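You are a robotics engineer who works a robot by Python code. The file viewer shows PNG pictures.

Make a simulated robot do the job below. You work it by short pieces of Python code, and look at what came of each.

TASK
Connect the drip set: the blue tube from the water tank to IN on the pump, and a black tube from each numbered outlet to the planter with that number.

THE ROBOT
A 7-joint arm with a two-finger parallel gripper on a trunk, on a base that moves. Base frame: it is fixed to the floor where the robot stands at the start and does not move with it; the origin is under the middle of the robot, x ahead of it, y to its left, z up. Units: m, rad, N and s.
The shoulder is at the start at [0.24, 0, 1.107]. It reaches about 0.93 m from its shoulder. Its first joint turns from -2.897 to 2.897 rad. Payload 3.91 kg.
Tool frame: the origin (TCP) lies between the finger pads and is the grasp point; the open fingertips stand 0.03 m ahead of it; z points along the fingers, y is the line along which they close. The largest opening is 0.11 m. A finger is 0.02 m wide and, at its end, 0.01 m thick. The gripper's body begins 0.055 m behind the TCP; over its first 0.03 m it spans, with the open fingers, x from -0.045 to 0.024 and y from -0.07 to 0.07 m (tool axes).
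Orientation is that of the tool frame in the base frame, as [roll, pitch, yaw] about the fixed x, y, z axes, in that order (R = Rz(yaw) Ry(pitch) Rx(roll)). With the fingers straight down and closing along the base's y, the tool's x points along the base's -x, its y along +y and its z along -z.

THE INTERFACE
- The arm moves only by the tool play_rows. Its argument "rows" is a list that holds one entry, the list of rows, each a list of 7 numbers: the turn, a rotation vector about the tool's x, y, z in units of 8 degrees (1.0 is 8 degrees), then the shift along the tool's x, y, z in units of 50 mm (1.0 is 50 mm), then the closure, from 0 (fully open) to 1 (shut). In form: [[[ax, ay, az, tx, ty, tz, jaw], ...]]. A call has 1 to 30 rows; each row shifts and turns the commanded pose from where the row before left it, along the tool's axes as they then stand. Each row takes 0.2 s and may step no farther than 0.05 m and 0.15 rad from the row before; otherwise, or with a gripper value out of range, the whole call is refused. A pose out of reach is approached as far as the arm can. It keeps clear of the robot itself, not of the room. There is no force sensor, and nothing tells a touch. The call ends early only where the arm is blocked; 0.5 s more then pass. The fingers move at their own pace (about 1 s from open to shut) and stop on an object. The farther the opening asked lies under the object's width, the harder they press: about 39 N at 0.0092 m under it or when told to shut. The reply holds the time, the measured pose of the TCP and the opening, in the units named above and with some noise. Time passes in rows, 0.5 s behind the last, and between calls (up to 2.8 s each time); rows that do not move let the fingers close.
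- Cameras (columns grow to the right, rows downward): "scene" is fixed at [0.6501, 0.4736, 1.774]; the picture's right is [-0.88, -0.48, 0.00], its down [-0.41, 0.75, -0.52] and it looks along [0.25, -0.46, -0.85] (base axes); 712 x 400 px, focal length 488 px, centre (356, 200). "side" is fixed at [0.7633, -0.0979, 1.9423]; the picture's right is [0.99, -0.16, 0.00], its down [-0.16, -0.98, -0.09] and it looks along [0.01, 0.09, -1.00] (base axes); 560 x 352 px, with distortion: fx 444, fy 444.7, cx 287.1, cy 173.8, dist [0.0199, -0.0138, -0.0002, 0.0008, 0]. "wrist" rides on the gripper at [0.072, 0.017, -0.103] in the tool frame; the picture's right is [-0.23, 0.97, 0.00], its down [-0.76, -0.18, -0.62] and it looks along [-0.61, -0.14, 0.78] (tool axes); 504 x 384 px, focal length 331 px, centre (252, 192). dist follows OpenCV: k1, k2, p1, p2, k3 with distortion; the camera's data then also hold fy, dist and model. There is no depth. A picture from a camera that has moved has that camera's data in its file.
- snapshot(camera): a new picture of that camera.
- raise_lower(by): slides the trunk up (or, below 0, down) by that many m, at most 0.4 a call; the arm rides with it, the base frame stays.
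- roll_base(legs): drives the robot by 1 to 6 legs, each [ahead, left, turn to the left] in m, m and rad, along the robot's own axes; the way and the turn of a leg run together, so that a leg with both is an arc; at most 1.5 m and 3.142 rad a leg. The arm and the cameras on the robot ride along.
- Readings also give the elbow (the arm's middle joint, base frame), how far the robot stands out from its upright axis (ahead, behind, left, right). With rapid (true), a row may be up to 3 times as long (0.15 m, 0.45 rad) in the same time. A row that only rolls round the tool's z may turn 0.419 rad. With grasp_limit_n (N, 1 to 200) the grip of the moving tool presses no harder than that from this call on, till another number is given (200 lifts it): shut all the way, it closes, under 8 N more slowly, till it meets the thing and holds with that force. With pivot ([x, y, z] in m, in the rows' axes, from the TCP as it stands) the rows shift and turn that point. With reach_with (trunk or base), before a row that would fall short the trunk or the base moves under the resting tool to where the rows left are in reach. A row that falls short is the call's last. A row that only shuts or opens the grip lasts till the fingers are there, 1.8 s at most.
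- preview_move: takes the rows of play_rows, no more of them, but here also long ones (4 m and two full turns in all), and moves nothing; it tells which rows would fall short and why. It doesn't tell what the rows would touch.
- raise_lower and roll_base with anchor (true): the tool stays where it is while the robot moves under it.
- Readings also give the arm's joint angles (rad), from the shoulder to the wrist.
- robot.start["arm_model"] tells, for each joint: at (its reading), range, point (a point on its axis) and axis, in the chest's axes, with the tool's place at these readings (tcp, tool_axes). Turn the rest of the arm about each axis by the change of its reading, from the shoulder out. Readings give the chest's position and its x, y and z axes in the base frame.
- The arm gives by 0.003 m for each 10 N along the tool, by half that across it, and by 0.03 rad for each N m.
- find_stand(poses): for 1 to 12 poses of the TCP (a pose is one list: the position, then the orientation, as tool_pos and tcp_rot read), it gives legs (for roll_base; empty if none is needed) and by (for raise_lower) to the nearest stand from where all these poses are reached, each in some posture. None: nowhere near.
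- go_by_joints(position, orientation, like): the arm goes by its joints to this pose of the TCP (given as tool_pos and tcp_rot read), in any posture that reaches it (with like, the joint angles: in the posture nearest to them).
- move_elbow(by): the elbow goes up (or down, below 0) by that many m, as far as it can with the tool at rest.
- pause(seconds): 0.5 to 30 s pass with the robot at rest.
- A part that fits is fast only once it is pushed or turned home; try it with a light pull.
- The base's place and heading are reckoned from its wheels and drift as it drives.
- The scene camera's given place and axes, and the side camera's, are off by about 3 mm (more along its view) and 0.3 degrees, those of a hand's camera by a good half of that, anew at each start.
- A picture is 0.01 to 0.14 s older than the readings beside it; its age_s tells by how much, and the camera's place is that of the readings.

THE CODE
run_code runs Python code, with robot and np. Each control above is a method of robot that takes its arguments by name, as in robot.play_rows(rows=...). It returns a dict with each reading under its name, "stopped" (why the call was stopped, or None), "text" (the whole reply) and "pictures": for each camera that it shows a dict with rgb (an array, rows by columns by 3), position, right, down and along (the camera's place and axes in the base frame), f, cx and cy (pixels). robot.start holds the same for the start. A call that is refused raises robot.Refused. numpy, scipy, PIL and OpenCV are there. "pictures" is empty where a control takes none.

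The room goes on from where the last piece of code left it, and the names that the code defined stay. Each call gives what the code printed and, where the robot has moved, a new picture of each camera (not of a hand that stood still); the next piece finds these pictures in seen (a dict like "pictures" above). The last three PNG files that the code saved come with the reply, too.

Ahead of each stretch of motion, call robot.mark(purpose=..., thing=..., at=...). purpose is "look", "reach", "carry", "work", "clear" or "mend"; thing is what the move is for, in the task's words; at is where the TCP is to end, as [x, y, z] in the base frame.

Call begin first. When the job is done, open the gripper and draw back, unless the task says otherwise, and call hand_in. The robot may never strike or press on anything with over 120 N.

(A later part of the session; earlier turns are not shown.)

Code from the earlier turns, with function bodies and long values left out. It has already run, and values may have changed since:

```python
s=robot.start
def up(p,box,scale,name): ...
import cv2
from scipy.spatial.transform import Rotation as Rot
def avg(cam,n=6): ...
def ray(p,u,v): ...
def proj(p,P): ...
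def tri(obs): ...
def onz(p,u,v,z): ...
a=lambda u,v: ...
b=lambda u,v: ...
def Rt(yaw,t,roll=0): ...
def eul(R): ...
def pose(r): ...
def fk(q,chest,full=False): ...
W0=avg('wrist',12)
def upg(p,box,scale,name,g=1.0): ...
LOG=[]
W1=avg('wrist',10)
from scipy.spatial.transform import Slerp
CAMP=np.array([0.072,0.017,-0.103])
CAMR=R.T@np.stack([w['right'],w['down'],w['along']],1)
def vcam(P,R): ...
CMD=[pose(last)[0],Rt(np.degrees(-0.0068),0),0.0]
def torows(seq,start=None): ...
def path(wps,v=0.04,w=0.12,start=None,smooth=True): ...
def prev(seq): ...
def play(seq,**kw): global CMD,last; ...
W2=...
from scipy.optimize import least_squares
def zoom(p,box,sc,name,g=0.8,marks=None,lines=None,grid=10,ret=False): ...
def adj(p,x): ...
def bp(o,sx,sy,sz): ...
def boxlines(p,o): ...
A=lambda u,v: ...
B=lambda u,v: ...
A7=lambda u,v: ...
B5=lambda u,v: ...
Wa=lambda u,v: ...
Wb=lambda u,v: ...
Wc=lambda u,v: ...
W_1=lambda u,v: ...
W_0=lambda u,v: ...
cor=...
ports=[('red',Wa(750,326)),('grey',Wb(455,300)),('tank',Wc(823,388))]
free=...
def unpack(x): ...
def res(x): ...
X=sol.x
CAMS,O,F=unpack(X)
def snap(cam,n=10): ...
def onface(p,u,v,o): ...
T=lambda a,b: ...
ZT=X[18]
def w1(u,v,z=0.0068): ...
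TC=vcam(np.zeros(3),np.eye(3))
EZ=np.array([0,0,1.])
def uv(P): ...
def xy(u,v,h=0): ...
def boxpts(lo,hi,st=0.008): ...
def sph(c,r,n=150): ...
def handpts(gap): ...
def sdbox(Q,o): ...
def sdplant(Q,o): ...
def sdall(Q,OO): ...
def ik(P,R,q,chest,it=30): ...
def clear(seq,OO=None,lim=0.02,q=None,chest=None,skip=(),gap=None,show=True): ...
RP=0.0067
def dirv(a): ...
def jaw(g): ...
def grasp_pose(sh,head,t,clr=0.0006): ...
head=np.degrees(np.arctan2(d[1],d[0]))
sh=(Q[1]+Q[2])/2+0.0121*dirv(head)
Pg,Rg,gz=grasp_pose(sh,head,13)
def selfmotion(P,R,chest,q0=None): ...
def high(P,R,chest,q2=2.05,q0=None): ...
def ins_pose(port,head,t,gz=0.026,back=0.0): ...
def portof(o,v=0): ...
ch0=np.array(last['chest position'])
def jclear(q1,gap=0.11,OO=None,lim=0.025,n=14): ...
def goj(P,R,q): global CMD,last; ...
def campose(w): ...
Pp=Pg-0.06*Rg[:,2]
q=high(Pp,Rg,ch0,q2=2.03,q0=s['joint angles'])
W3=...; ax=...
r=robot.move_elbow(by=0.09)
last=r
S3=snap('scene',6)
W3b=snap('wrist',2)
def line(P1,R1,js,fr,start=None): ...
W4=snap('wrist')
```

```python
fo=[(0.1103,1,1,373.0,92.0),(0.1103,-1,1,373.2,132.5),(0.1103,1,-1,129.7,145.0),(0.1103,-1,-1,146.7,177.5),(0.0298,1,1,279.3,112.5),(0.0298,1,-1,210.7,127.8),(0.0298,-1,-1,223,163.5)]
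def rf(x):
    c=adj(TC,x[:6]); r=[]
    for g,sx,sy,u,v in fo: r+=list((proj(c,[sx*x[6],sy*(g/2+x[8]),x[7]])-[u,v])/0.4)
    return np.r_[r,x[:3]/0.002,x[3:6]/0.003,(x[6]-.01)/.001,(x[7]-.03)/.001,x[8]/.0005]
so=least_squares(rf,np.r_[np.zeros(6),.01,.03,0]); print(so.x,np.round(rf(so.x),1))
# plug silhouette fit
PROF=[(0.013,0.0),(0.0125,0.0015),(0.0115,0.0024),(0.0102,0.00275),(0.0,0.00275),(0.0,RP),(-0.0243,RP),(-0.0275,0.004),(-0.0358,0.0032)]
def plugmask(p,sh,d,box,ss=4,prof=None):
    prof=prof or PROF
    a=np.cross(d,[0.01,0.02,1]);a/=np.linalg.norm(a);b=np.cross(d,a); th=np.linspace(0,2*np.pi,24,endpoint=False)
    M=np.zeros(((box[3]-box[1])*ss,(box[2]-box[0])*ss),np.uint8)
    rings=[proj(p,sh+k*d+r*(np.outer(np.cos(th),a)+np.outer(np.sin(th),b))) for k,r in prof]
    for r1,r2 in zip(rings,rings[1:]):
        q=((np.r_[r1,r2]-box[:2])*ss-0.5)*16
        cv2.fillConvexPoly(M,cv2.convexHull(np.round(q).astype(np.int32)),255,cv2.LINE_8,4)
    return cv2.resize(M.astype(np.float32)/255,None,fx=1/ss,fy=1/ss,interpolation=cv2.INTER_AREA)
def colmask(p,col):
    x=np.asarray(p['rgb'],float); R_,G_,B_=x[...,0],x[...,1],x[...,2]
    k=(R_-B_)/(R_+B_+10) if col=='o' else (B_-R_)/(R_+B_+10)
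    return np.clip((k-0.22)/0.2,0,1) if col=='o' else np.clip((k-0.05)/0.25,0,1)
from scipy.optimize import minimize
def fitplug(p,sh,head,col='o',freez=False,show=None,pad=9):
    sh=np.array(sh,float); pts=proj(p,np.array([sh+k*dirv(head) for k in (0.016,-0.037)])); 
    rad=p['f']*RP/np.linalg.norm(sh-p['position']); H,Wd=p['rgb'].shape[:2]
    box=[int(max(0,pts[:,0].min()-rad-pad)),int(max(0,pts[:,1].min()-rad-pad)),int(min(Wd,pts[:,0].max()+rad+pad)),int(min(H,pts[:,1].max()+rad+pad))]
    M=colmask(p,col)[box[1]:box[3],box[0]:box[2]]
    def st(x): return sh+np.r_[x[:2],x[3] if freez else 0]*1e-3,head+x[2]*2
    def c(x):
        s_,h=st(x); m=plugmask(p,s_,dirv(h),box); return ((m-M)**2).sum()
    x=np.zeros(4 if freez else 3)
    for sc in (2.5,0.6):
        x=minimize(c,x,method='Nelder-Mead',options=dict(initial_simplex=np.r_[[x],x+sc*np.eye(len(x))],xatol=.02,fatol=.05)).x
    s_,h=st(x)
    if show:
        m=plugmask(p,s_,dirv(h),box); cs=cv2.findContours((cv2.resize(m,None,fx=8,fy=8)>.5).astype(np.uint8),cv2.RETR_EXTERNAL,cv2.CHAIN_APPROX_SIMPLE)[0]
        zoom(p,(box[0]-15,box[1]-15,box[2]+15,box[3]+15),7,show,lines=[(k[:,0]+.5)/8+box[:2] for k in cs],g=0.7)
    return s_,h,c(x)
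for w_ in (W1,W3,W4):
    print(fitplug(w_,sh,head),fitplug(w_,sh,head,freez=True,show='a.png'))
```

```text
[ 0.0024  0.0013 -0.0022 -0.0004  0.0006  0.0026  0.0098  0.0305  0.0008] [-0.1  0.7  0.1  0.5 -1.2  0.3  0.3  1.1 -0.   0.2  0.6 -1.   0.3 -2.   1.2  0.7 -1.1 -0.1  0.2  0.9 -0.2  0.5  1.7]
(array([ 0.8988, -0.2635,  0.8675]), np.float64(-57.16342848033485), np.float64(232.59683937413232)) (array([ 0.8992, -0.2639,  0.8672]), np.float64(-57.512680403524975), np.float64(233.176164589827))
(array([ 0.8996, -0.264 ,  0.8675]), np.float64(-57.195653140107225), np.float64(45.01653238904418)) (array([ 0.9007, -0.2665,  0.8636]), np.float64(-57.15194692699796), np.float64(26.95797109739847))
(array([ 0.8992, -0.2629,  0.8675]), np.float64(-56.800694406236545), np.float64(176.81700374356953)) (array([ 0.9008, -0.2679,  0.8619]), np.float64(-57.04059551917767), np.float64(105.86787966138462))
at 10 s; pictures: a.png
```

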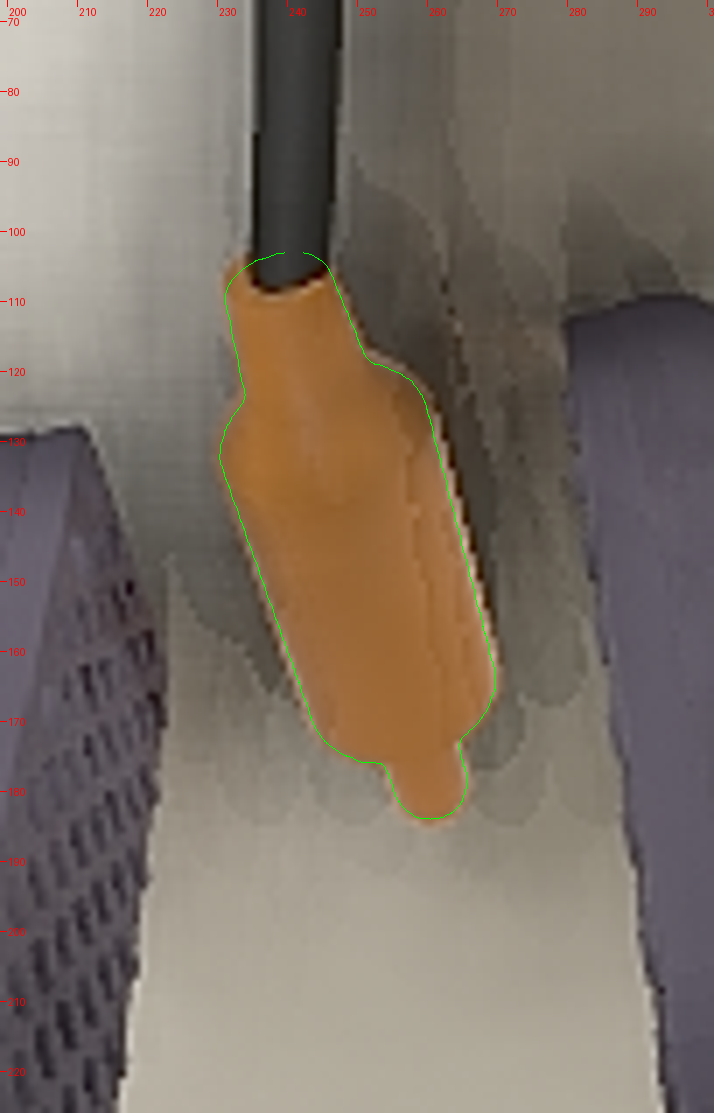

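```python
def wadj(w,h):
    P,R=campose(w); q=adj(w,np.r_[R@h[:3],R@h[3:6]]); return q
# plug observations (image places of shoulder and body rear on the axis)
PL={'C1':(sh,head),'C2':None}
Q=[onz(W1,255+u/14,155+v/14,ZT+RP) for u,v in [(228,510),(320,445),(510,290),(598,215)]]
d=Q[0]-Q[3]; h2=np.degrees(np.arctan2(d[1],d[0])); sh2=(Q[1]+Q[2])/2+0.0121*dirv(h2)
pobs=[]
for n,s0,h0,ws in [('C1',sh,head,['W3','W4']),('C2',sh2,h2,['W3'])]:
    for wn in ws:
        w_=globals()[wn]; s_,h_,c_=fitplug(w_,s0,h0,freez=True); pobs.append((n,wn,*proj(w_,s_-0.0121*dirv(h_)),0.3))
pobs+=[('C1','W1',255+(582+768)/28,155+(648+512)/28,0.3),('C2','W1',255+(320+510)/28,155+(445+290)/28,0.3)]
pobs+=[('B2','W1',190+(905+1036)/12,(323+241)/12,0.3),('B1','W1',190+(997+1121)/12,(504+433)/12,0.3),('blue1','W1',190+(272+403)/12,(360+310)/12,0.3),('blue2','W1',190+(183+322)/12,(128+72)/12,0.3)]
s_,h_,c_=fitplug(W2,[0.7457,-0.1738,0.8676],-69.6,freez=True,show='a.png'); pobs.append(('B1','W2',*proj(W2,s_-0.0121*dirv(h_)),0.5))
print(pobs)
def unpack2(x):
    cams,O,F=unpack(x); h=x[61:67]
    for n in ['W1','W2','W3','W4']: cams[n]=wadj(globals()[n],h)
    cams['W0']=adj(wadj(W0,h),x[12:18])
    for n in F: F[n][2]=x[18]+0.0066
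    return cams,O,F
def res2(x):
    cams,O,F=unpack2(x); r=[]
    for n,a,b,c,obs in cor:
        for cn,u,v in obs: r+=list((proj(cams[cn],bp(O[n],a,b,c))-[u,v])/0.5)
    for n,(cn,u,v) in ports:
        P=bp(O[n],-1,0,0)+[0,0,x[43]]; r+=list((proj(cams[cn],P)-[u,v])/0.25)
    for n,obs in free.items():
        for cn,u,v in obs:
            if cn!='W1': r+=list((proj(cams[cn],F[n])-[u,v])/0.7)
    for n,cn,u,v,sg in pobs: r+=list((proj(cams[cn],F[n])-[u,v])/sg)
    sg=np.array([.006]*3+[.008]*3)
    r+=list(x[0:6]/sg)+list(x[6:12]/sg)+list(x[12:18]/np.array([.004,.004,.0005,.001,.001,.006]))
    return np.r_[r,rf(x[61:70])]
sol=least_squares(res2,np.r_[X,so.x],loss='soft_l1'); X2=sol.x; C2_,O2,F2=unpack2(X2)
sd=np.sqrt(np.diag(np.linalg.pinv(sol.jac.T@sol.jac)))
print('rms',np.sqrt(np.mean(res2(X2)**2)));print(X2[:18].reshape(3,6)); print('zt',X2[18],sd[18],'port h',X2[43],sd[43],'hand',X2[61:],sd[61:],'w sd',sd[40:43])
for n in O2: print(n,{k:round(float(v),4) for k,v in O2[n].items()},np.degrees(O2[n]['yaw']))
for n,cn,u,v,sg in pobs: print(n,cn,np.round(proj(C2_[cn],F2[n])-[u,v],2))
P,R=campose(W4); print('lowest finger corner',(P+R@[X2[67],0,X2[68]])[2]-X2[18], 'plug centre in tool',R.T@(F2['C1']-P))
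```

```text
[('C1', 'W3', np.float64(252.31253203531057), np.float64(95.2167564901676), 0.3), ('C1', 'W4', np.float64(251.14980892583128), np.float64(148.5590564038016), 0.3), ('C2', 'W3', np.float64(191.08469075320116), np.float64(108.25943010114949), 0.3), ('C1', 'W1', 303.2142857142857, 196.42857142857144, 0.3), ('C2', 'W1', 284.64285714285717, 181.25, 0.3), ('B2', 'W1', 351.75, 47.0, 0.3), ('B1', 'W1', 366.5, 78.08333333333333, 0.3), ('blue1', 'W1', 246.25, 55.833333333333336, 0.3), ('blue2', 'W1', 232.08333333333334, 16.666666666666668, 0.3), ('B1', 'W2', np.float64(93.13289194238803), np.float64(7.3568677566563565), 0.5)]
rms 0.8182642645723059
[[-0.0013  0.0042 -0.0023 -0.0012 -0.0011 -0.0075]
 [ 0.0001  0.0001  0.0031  0.0018 -0.0033 -0.0034]
 [ 0.0023  0.0015  0.      0.     -0.0001  0.0013]]
zt 0.8581557837246108 0.0009301177210822303 port h 0.037435287432986554 0.0003456900769545403 hand [ 0.002   0.0015 -0.0009  0.0009  0.0006  0.0033  0.0098  0.0312  0.0007] [0.0004 0.0003 0.001  0.0013 0.0014 0.0014 0.0001 0.0011 0.0002] w sd [0.0006 0.0005 0.0004]
tank {'x': 0.7988, 'y': 0.2193, 'yaw': 0.2002, 'z': 0.8582, 'd': 0.1369, 'w': 0.0958, 'h': 0.1682} 11.471654043732823
pump {'x': 1.1086, 'y': 0.1146, 'yaw': 0.0994, 'z': 0.8582, 'd': 0.1057, 'w': 0.187, 'h': 0.1122} 5.693721320462188
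green {'x': 0.9804, 'y': 0.0914, 'yaw': 0.06, 'z': 0.8582, 'd': 0.1086, 'w': 0.1089, 'h': 0.104} 3.437782778067117
red {'x': 0.8433, 'y': 0.071, 'yaw': 0.1692, 'z': 0.8582, 'd': 0.1086, 'w': 0.1089, 'h': 0.104} 9.696293410531007
grey {'x': 0.9536, 'y': -0.0848, 'yaw': 0.3055, 'z': 0.8582, 'd': 0.1086, 'w': 0.1089, 'h': 0.104} 17.502281498664686
C1 W3 [-0.49 -0.21]
C1 W4 [0.3  0.34]
C2 W3 [-0.07  0.05]
C1 W1 [ 0.11 -0.08]
C2 W1 [0.16 0.17]
B2 W1 [0.04 0.04]
B1 W1 [-0.54  0.05]
blue1 W1 [-0.09  0.01]
blue2 W1 [-0.03 -0.01]
B1 W2 [ 2.26 -0.01]
lowest finger corner -0.00028384475349430005 plug centre in tool [-0.003   0.0002  0.0271]
at 10 s; pictures: a.png
```

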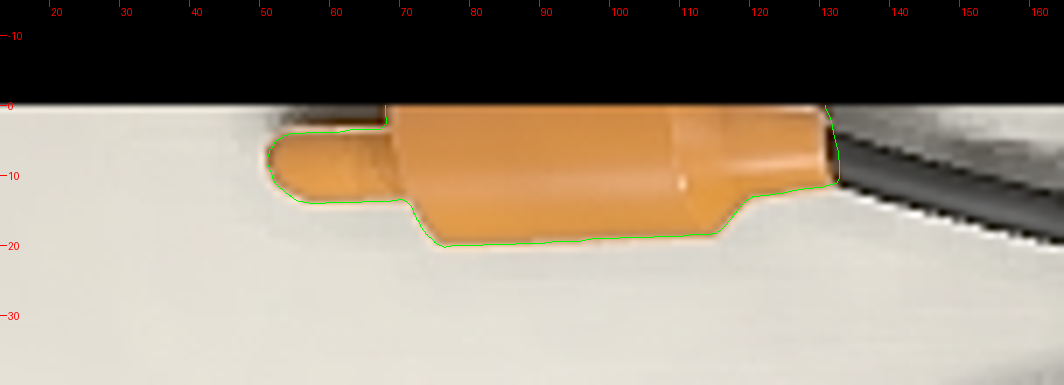

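```python
HC=X2[61:67].copy(); ZT=X2[18]; O={k:dict(v) for k,v in O2.items()}; O0={k:dict(v) for k,v in O.items()}; PH=0.0374; RP=0.0066
YAWT=O['pump']['yaw']; PF=bp(O['pump'],-1,0,0)
EU=np.array([np.cos(YAWT),np.sin(YAWT),0]); EV=np.array([-np.sin(YAWT),np.cos(YAWT),0])
CS,CD=X2[0:6].copy(),X2[6:12].copy()
RAW=[]
def snap(cam,n=10):
    p=avg(cam,n)
    if cam=='scene': return adj(p,CS)
    if cam=='side': return adj(p,CD)
    q=wadj(p,HC); q['P'],q['R']=campose(p); q['raw']=p; return q
def sync():
    """set the commanded pose to the noise-free pose that the hand camera gives"""
    global CMD
    P,R=campose(robot.snapshot(camera='wrist')['pictures']['wrist'])
    print('sync mm',np.round((P-CMD[0])*1e3,1),'deg',np.round(np.degrees(Rot.from_matrix(R@CMD[1].T).as_rotvec()),2)); CMD=[P,R,CMD[2]]
def portof(o,v=0): return bp(o,-1,0,0)+[0,0,PH]+v*dirv(np.degrees(o['yaw'])+90)
sync()
robot.mark(purpose="reach",thing="plug of the black tube for planter 2",at=CMD[0].tolist())
play([(CMD[0],CMD[1],1.0)])
W5=snap('wrist'); sync()
hd=np.degrees(O['grey']['yaw']); port=portof(O['grey'])
Rin=Rt(hd,13); Ppre=port-(0.0155+0.013+0.02)*dirv(hd)+0.008*dirv(hd+90)-0.0268*Rin[:,2]+[0,0,0.002]
seq=path([(CMD[0]+[-0.008,0.012,0.03],Rt(-48,13),1),((0.838,-0.17,0.935),Rt(-8,13),1),(Ppre,Rin,1)],v=0.03,w=0.11); clear(seq,gap=0.013,lim=0.03)
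zoom(W5,(190,80,330,220),7,'a.png',g=0.6)
if 0.008<last['finger_gap']<0.015:
    robot.mark(purpose="carry",thing="black tube to planter 2",at=Ppre.tolist())
    play(seq); W6=snap('wrist'); sync()
    zoom(W6,(190,80,330,240),7,'b.png',g=0.6,marks=[proj(W6,port)])
```

```text
sync mm [ 0.5  0.  -2.3] deg [ 0.4  -0.09 -0.  ]
t 10.9 pos [ 0.888  -0.2461  0.8903] err mm [-0.1 -0.1 -0.2] rot err deg [ 0.01 -0.02  0.13] gap 0.0125 q [-0.288, 1.869, 1.897, 1.672, 1.372, 1.019, 2.803] elbow [0.7362, 0.1125, 1.2054] stopped None
sync mm [-0.  -0.1 -0. ] deg [ 0.01 -0.   -0.01]
clear mm: {'rail-grey': (16, 0), 'fingers-table': (17, 0), 'elbow-redplant': (3, 0)} ik 0.0002 q [-0.52  2.13  1.92  2.01  1.41  1.08  1.43] elbow [0.6801 0.1744 1.2869]
t 13.7 pos [ 0.8458 -0.1102  0.9248] err mm [-1.5 -0.3  1.1] rot err deg [-0.37 -0.06 -0.02] gap 0.0125 q [-0.6, 1.913, 1.744, 2.016, 1.559, 1.299, 1.414] elbow [0.6939, 0.2106, 1.22] stopped None
sync mm [-2.2 -1.5  1.8] deg [-0.38 -0.05 -0.22]
at 14 s; pictures: scene, wrist, side, a.png, b.png
```

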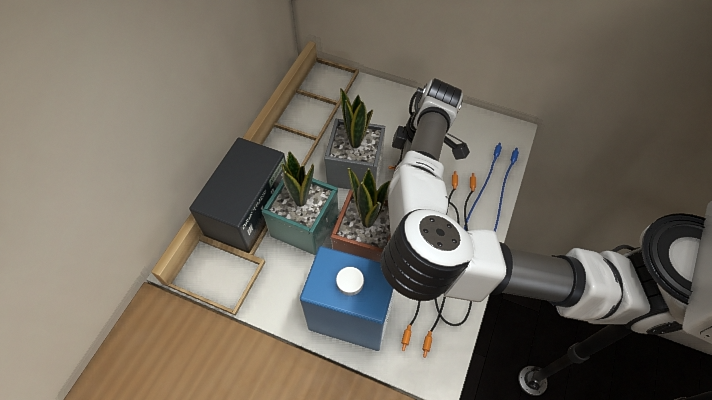

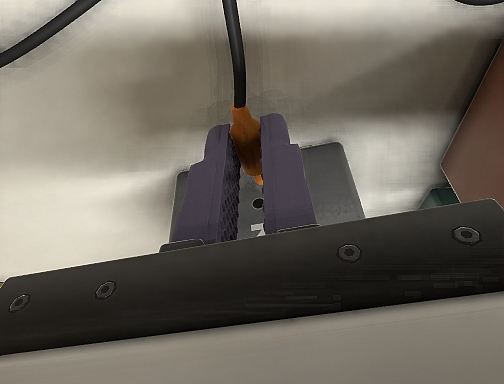

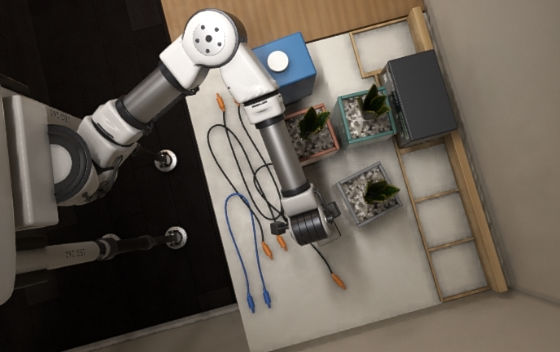

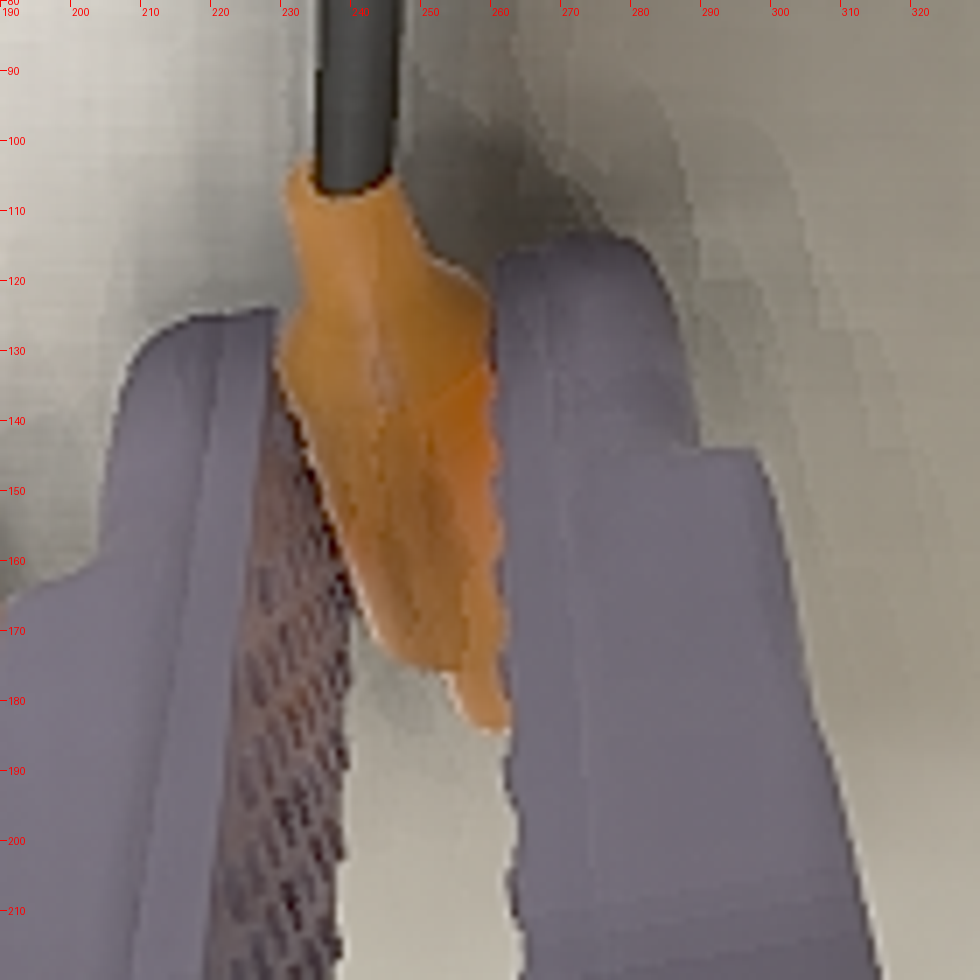

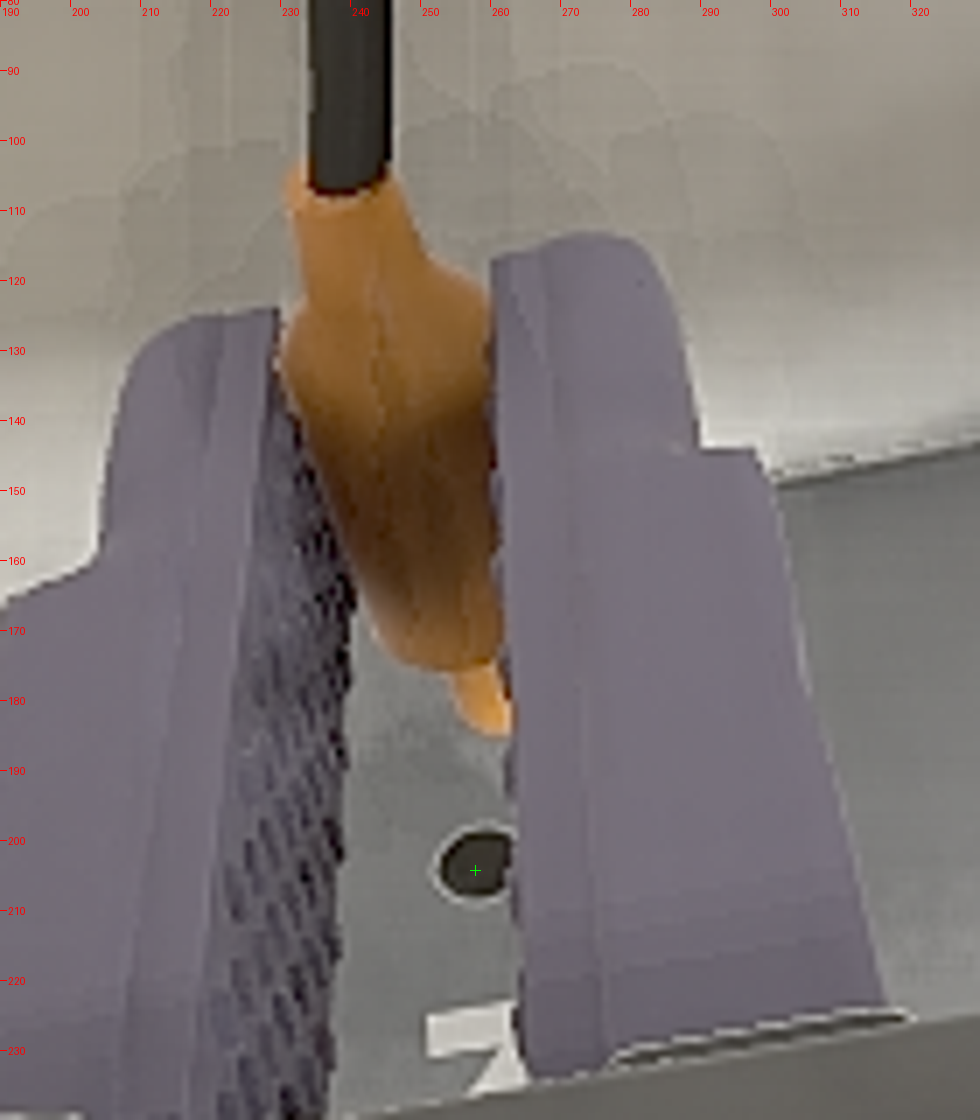

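```python
def onface(p,u,v,o):
    n=np.array([np.cos(o['yaw']),np.sin(o['yaw']),0]); c=bp(o,-1,0,0); q,d=ray(p,u,v)
    P=q+d*((c-q)@n)/(d@n); return P,(P-c)@np.array([-n[1],n[0],0]),P[2]-o['z']
def inhand(w,cen):
    """plug shoulder and axis in the tool frame, from the grasp pose on the table"""
    R=w['R']; d=np.cross(R[:,1],[0,0,1.]); d/=np.linalg.norm(d)
    if d@R[:,0]>0: d=-d
    dt=R.T@d; c=R.T@(cen-w['P']); c[1]=0
    return c+0.0121*dt,dt
HS,HD=inhand(W5,F2['C1']); print(HS,HD,np.degrees(np.arcsin(HD[2])))
print(onface(W6,258.7,203.3,O['grey']),port)
print(tri([(W6,258.7,203.3),(C2_['W2'],*Wb(455,300)[1:])]))
def ipose(port,hd,back,side=0,upz=0):
    """tool pose with the plug's shoulder `back` before the port"""
    R=Rt(hd,np.degrees(np.arcsin(HD[2]))); return np.array(port)-back*dirv(hd)+side*dirv(hd+90)+[0,0,upz]-R@HS,R
def rel(w,port,hd):
    tip=w['P']+w['R']@(HS+0.013*HD); d=tip-port; ax=w['R']@HD
    print('nose tip from hole mm: along %.1f left %.1f up %.1f | heading err %.2f pitch %.2f'%(d@dirv(hd)*1e3,d@dirv(hd+90)*1e3,d[2]*1e3,np.degrees(np.arctan2(ax[1],ax[0]))-hd,np.degrees(np.arcsin(ax[2]))))
def plugline(w,sc=None):
    S=w['P']+w['R']@HS; d=w['R']@HD; box=[180,60,340,240]
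    m=plugmask(w,S,d,box); cs=cv2.findContours((cv2.resize(m,None,fx=8,fy=8)>.5).astype(np.uint8),cv2.RETR_EXTERNAL,cv2.CHAIN_APPROX_SIMPLE)[0]
    return [(k[:,0]+.5)/8+box[:2] for k in cs]
port=(port+onface(W6,258.7,203.3,O['grey'])[0])/2
rel(W6,port,hd)
P1,R1=ipose(port,hd,0.013+0.004)
robot.mark(purpose="carry",thing="black tube to planter 2",at=P1.tolist())
play(line(P1,R1,1,[.35,.7,.92,1])); W7=snap('wrist'); sync(); rel(W7,port,hd)
zoom(W7,(190,80,330,240),7,'a.png',g=0.6,marks=[proj(W7,port)],lines=plugline(W7))
```

```text
[-0.0148  0.      0.0297] [-0.9755  0.      0.2199] 12.701139060437752
(array([ 0.9016, -0.1007,  0.8949]), np.float64(0.00048736567772604674), np.float64(0.0367340927247054)) [ 0.9018 -0.1012  0.8956]
(array([ 0.8991, -0.1015,  0.8969]), [array([-0.8,  0.2]), array([ 0.5, -0. ])])
nose tip from hole mm: along -23.1 left 6.7 up 4.6 | heading err -0.22 pitch 0.23
t 14.8 pos [ 0.8686 -0.1115  0.922 ] err mm [3.1 0.8 1.1] rot err deg [0.09 0.01 0.08] gap 0.0125 q [-0.572, 1.895, 1.763, 1.943, 1.559, 1.3, 1.459] elbow [0.7006, 0.2005, 1.2168] stopped None
sync mm [ 1.   1.1 -0.6] deg [-0.09 -0.06  0.06]
nose tip from hole mm: along -2.6 left 0.8 up -0.6 | heading err 0.06 pitch 0.03
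at 15 s; pictures: scene, wrist, side, a.png
```

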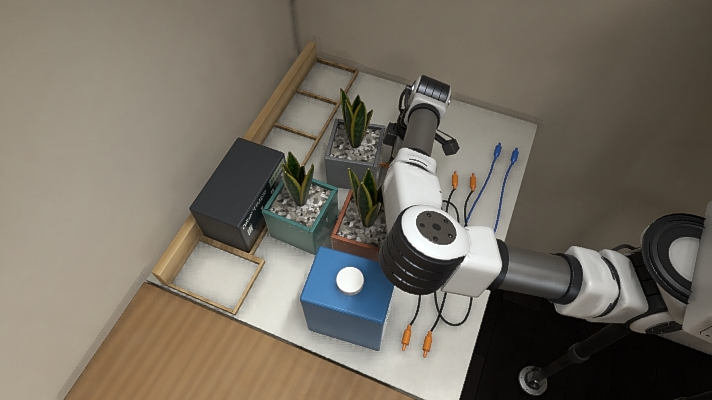

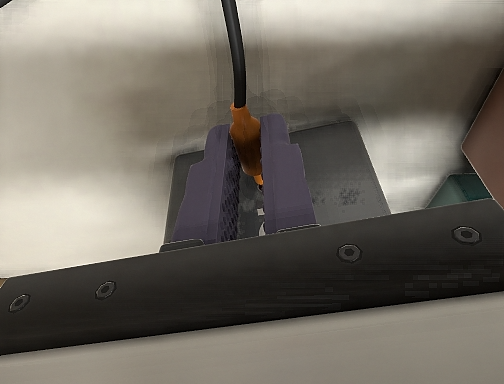

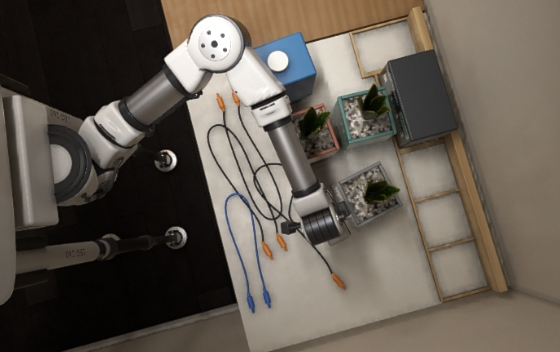

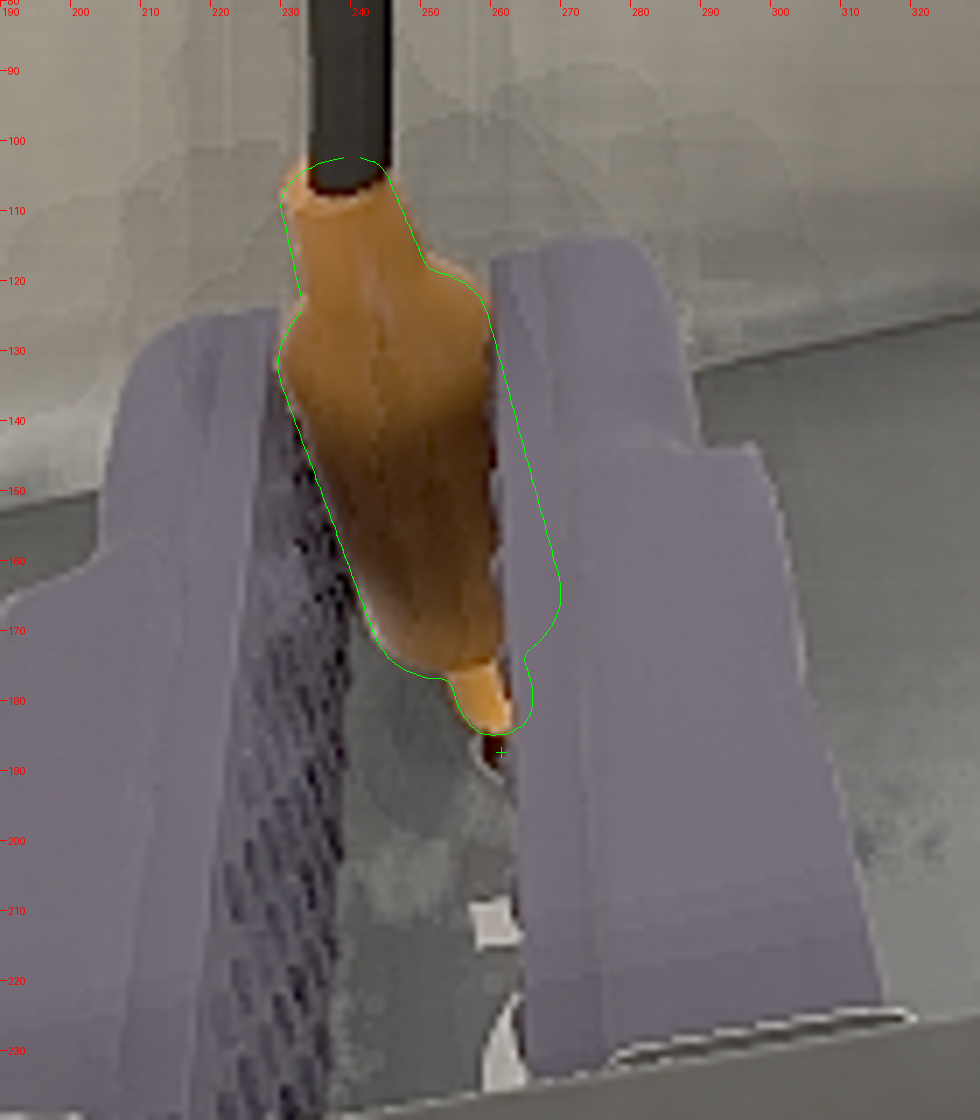

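```python
W8=snap('wrist',16); sync(); rel(W8,port,hd); print(W8['age_s'])
def ring(w,port,hd,r=0.0031):
    th=np.linspace(0,2*np.pi,40); return proj(w,port+r*(np.outer(np.cos(th),dirv(hd+90))+np.outer(np.sin(th),EZ)))
zoom(W8,(240,165,280,220),18,'a.png',g=0.6,lines=[ring(W8,port,hd)],grid=5)
zoom(W6,(240,175,280,230),18,'b.png',g=0.6,lines=[ring(W6,port,hd)],grid=5)
zoom(W8,(140,100,420,260),4,'c.png',g=0.6,lines=boxlines(W8,O['grey']))
```

```text
sync mm [0. 0. 0.] deg [0. 0. 0.]
nose tip from hole mm: along -2.6 left 0.8 up -0.6 | heading err 0.06 pitch 0.03
0.025
at 15 s; pictures: a.png, b.png, c.png
```

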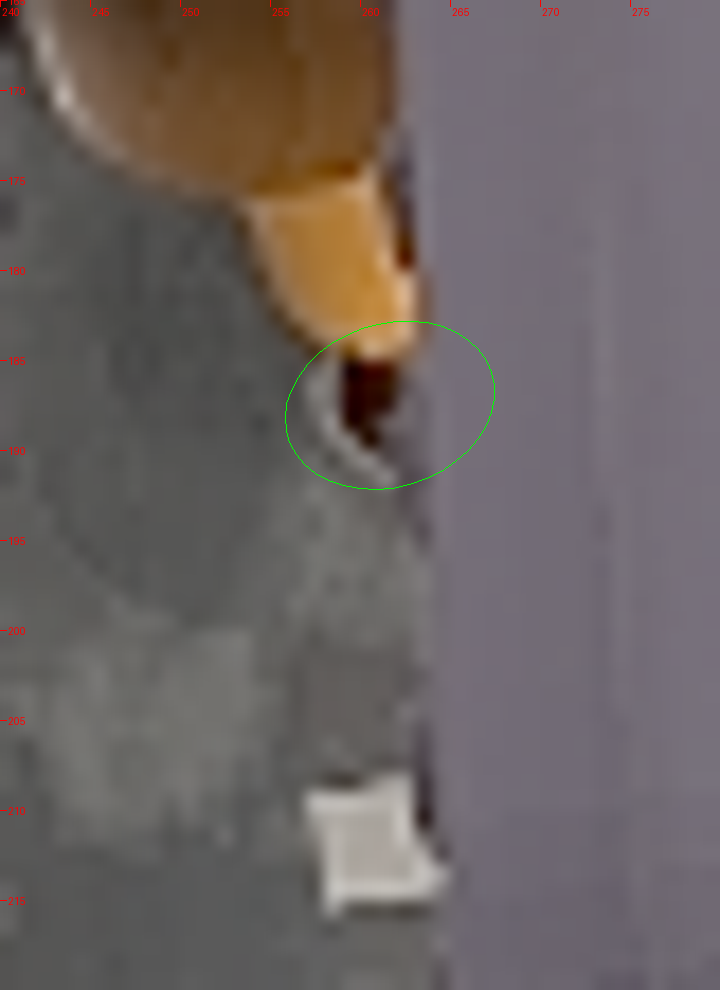

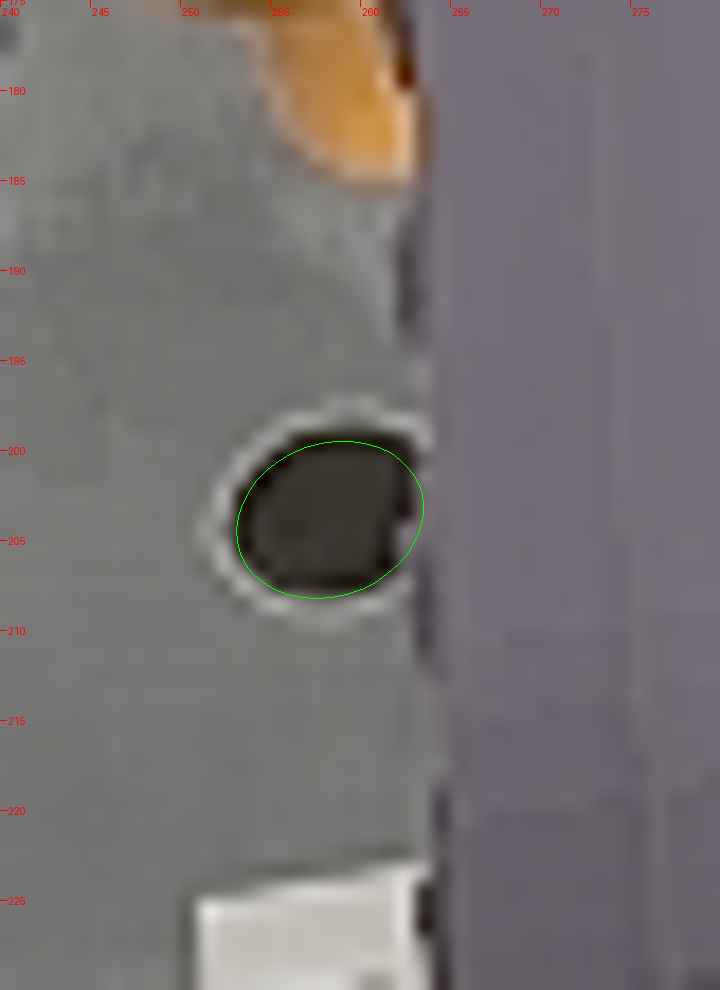

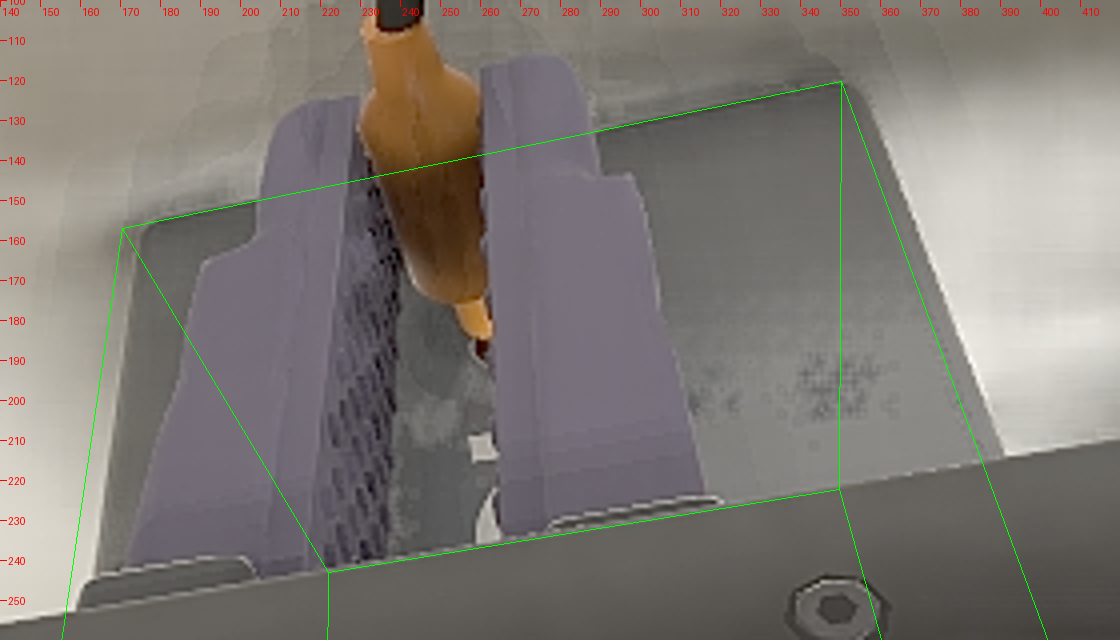

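```python
P0=CMD[0].copy(); R0=CMD[1].copy(); corr=0.0006*dirv(hd+90)+[0,0,0.0003]
seq=[(P0+corr+k*dirv(hd),R0,1) for k in (0.002,0.005,0.009,0.013,0.0166)]
robot.mark(purpose="work",thing="press the black tube's plug into planter 2",at=seq[-1][0].tolist())
play(seq); W9=snap('wrist',12); print(W9['P']-CMD[0]); rel(W9,port,hd)
zoom(W9,(140,80,420,260),4,'a.png',g=0.6,lines=boxlines(W9,O['grey']))
zoom(W9,(225,150,285,220),14,'b.png',g=0.6,lines=[ring(W9,port,hd)],grid=5)
```

```text
t 16.1 pos [ 0.8798 -0.106   0.9227] err mm [-2.4 -0.4  2.1] rot err deg [-0.03  0.36  0.11] gap 0.0125 q [-0.574, 1.887, 1.763, 1.902, 1.548, 1.3, 1.504] elbow [0.7004, 0.2023, 1.2128] stopped None
[-0.0027 -0.0018  0.0014]
nose tip from hole mm: along 10.7 left 0.4 up 1.0 | heading err 0.04 pitch -0.32
at 16 s; pictures: scene, wrist, side, a.png, b.png
```

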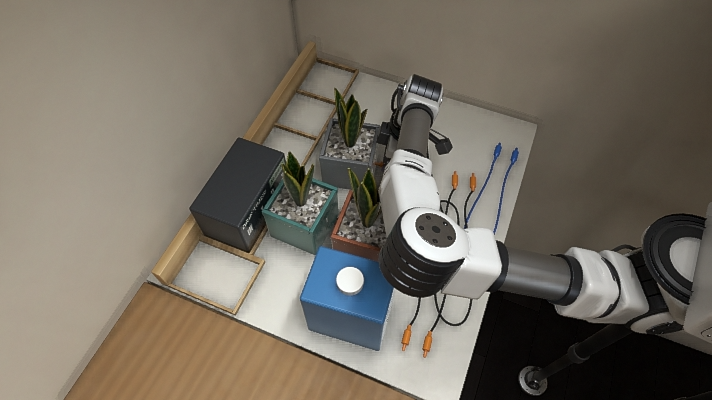

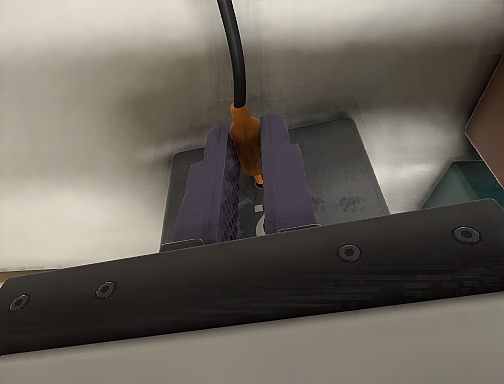

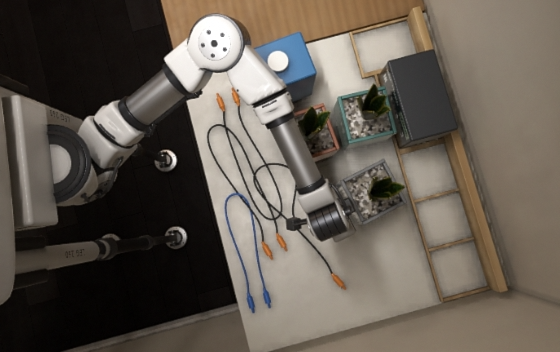

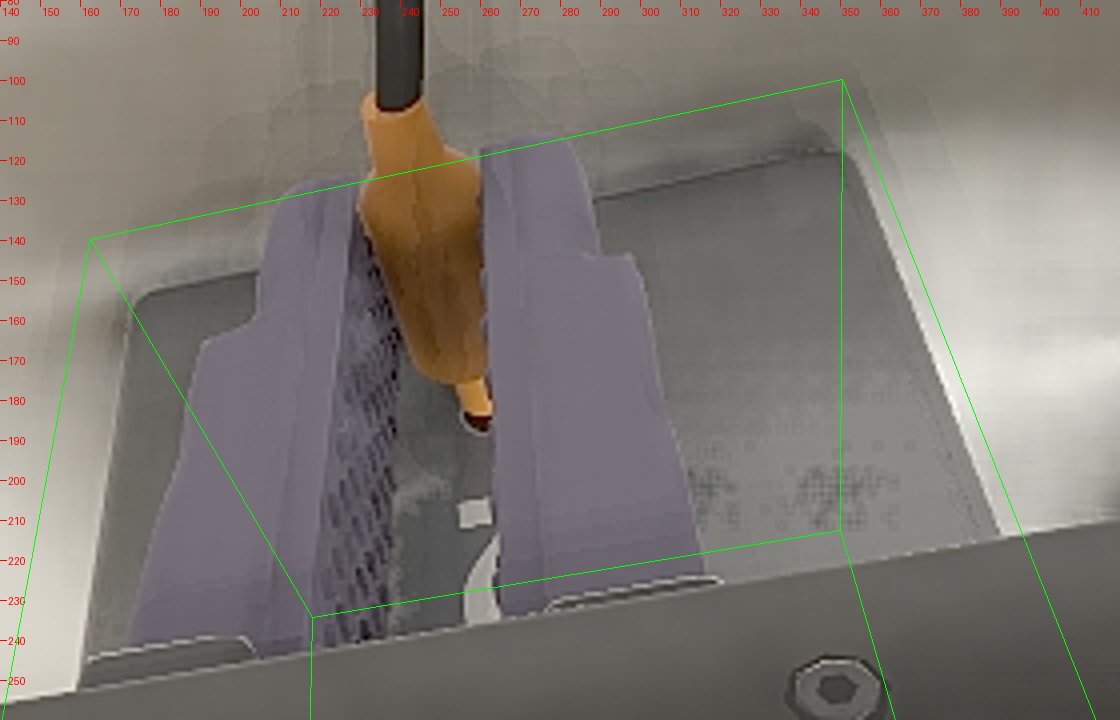

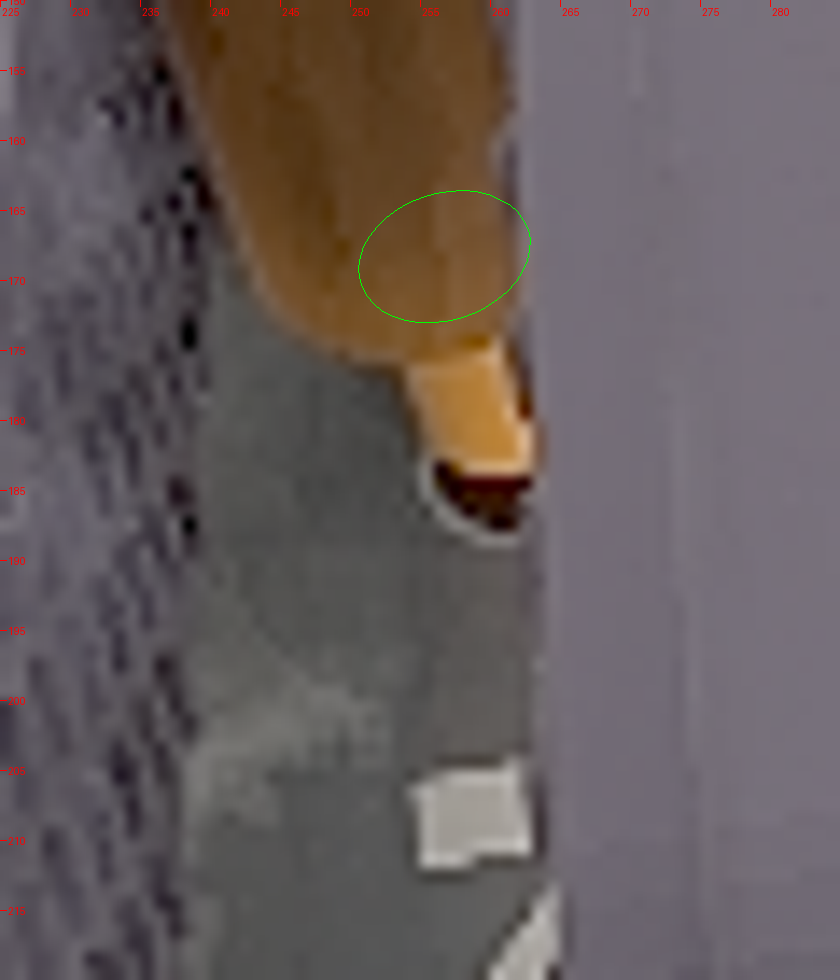

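```python
from scipy.ndimage import map_coordinates
def edgepts(p,a,b,n=12,rng=5,sign=0,ch=None):
    """subpixel edge points near the image segment a-b"""
    a=np.array(a,float);b=np.array(b,float); t=(b-a)/np.linalg.norm(b-a); nv=np.array([-t[1],t[0]]); I=np.asarray(p['rgb'],float); out=[]
    ss=np.arange(-rng,rng+.01,.1)
    for f in np.linspace(0,1,n):
        c=a+(b-a)*f; g=0
        for k in range(3):
            pr=np.mean([map_coordinates(I[...,k],[(c+o*t)[1]+ss*nv[1]-.5,(c+o*t)[0]+ss*nv[0]-.5],order=3,mode='nearest',prefilter=False) for o in(-1.5,-.5,.5,1.5)],0)
            d=np.gradient(pr); g=g+(d*sign if sign else np.abs(d))
        out.append(c+ss[np.argmax(g)]*nv)
    return np.array(out)
E_r=edgepts(W9,(358,128),(387,205),10,4); E_l=edgepts(W9,(172.5,162),(160.5,240),10,4); E_b=np.r_[edgepts(W9,(293,129),(342,119),8,3),edgepts(W9,(181,151.5),(201,148),4,3)]
zoom(W9,(140,80,420,260),4,'a.png',g=0.6,marks=np.r_[E_r,E_l,E_b])
def ld(p,A,B,Q):
    a,b=proj(p,A),proj(p,B); t=(b-a)/np.linalg.norm(b-a); return (Q-a)@np.array([-t[1],t[0]])
def fitface(w,o,El,Er,Eb,hole=None,rr=0.0):
    def mk(x): return dict(o,x=o['x']+x[0],y=o['y']+x[1],yaw=o['yaw']+x[2],z=o['z']+x[3])
    def r(x):
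        k=mk(x); e=list(ld(w,bp(k,-1,-1,0),bp(k,-1,-1,1),El)/.5)+list(ld(w,bp(k,-1,1,0),bp(k,-1,1,1),Er)/.5)+list(ld(w,bp(k,-1,-1,0),bp(k,-1,1,0),Eb)/.5)
        if hole is not None: e+=list((proj(w,portof(k))-hole)/.3)
        return np.r_[e,x[3]/.003]
    so=least_squares(r,np.zeros(4),loss='soft_l1'); print('fit',so.x,np.round(r(so.x),1)); return mk(so.x)
g=fitface(W9,O['grey'],E_l,E_r,E_b); print(proj(W9,portof(g))); rel(W9,portof(g),np.degrees(g['yaw']))
g=fitface(W9,O['grey'],E_l,E_r,E_b,(261.6,183.3)); rel(W9,portof(g),np.degrees(g['yaw']))
print('tip px',proj(W9,W9['P']+W9['R']@(HS+0.013*HD)))
zoom(W9,(240,160,280,200),22,'b.png',g=0.6,lines=[ring(W9,portof(g),hd)]+plugline(W9),grid=5)
zoom(W8,(240,160,280,200),22,'c.png',g=0.6,lines=plugline(W8),grid=5)
```

```text
fit [ 0.0115  0.0053  0.0034 -0.0008] [-0.9  0.  -0.1 -0.4  0.2  0.1 -0.   0.3  0.2  0.1  0.4  0.3  0.2  0.  -0.1  0.  -0.1 -0.2 -0.1 -0.2 -0.  -0.2  0.3 -0.1 -0.4 -0.5 -0.3  2.6 -0.2
  0.3 -0.1  0.1 -0.3]
[263.9893 183.1982]
nose tip from hole mm: along -1.9 left -0.8 up 1.4 | heading err -0.16 pitch -0.32
fit [ 0.0114  0.0053  0.005  -0.0007] [-1.  -0.1 -0.2 -0.5  0.1 -0.  -0.1  0.2  0.1  0.   0.3  0.2  0.1 -0.  -0.1 -0.1 -0.2 -0.3 -0.2 -0.3  0.  -0.1  0.4  0.1 -0.3 -0.4 -0.1  2.8 -0.4
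  0.  -0.3 -0.   7.6 -0.1 -0.2]
nose tip from hole mm: along -1.9 left -0.7 up 1.3 | heading err -0.25 pitch -0.32
tip px [261.9745 183.1922]
at 16 s; pictures: a.png, b.png, c.png
```

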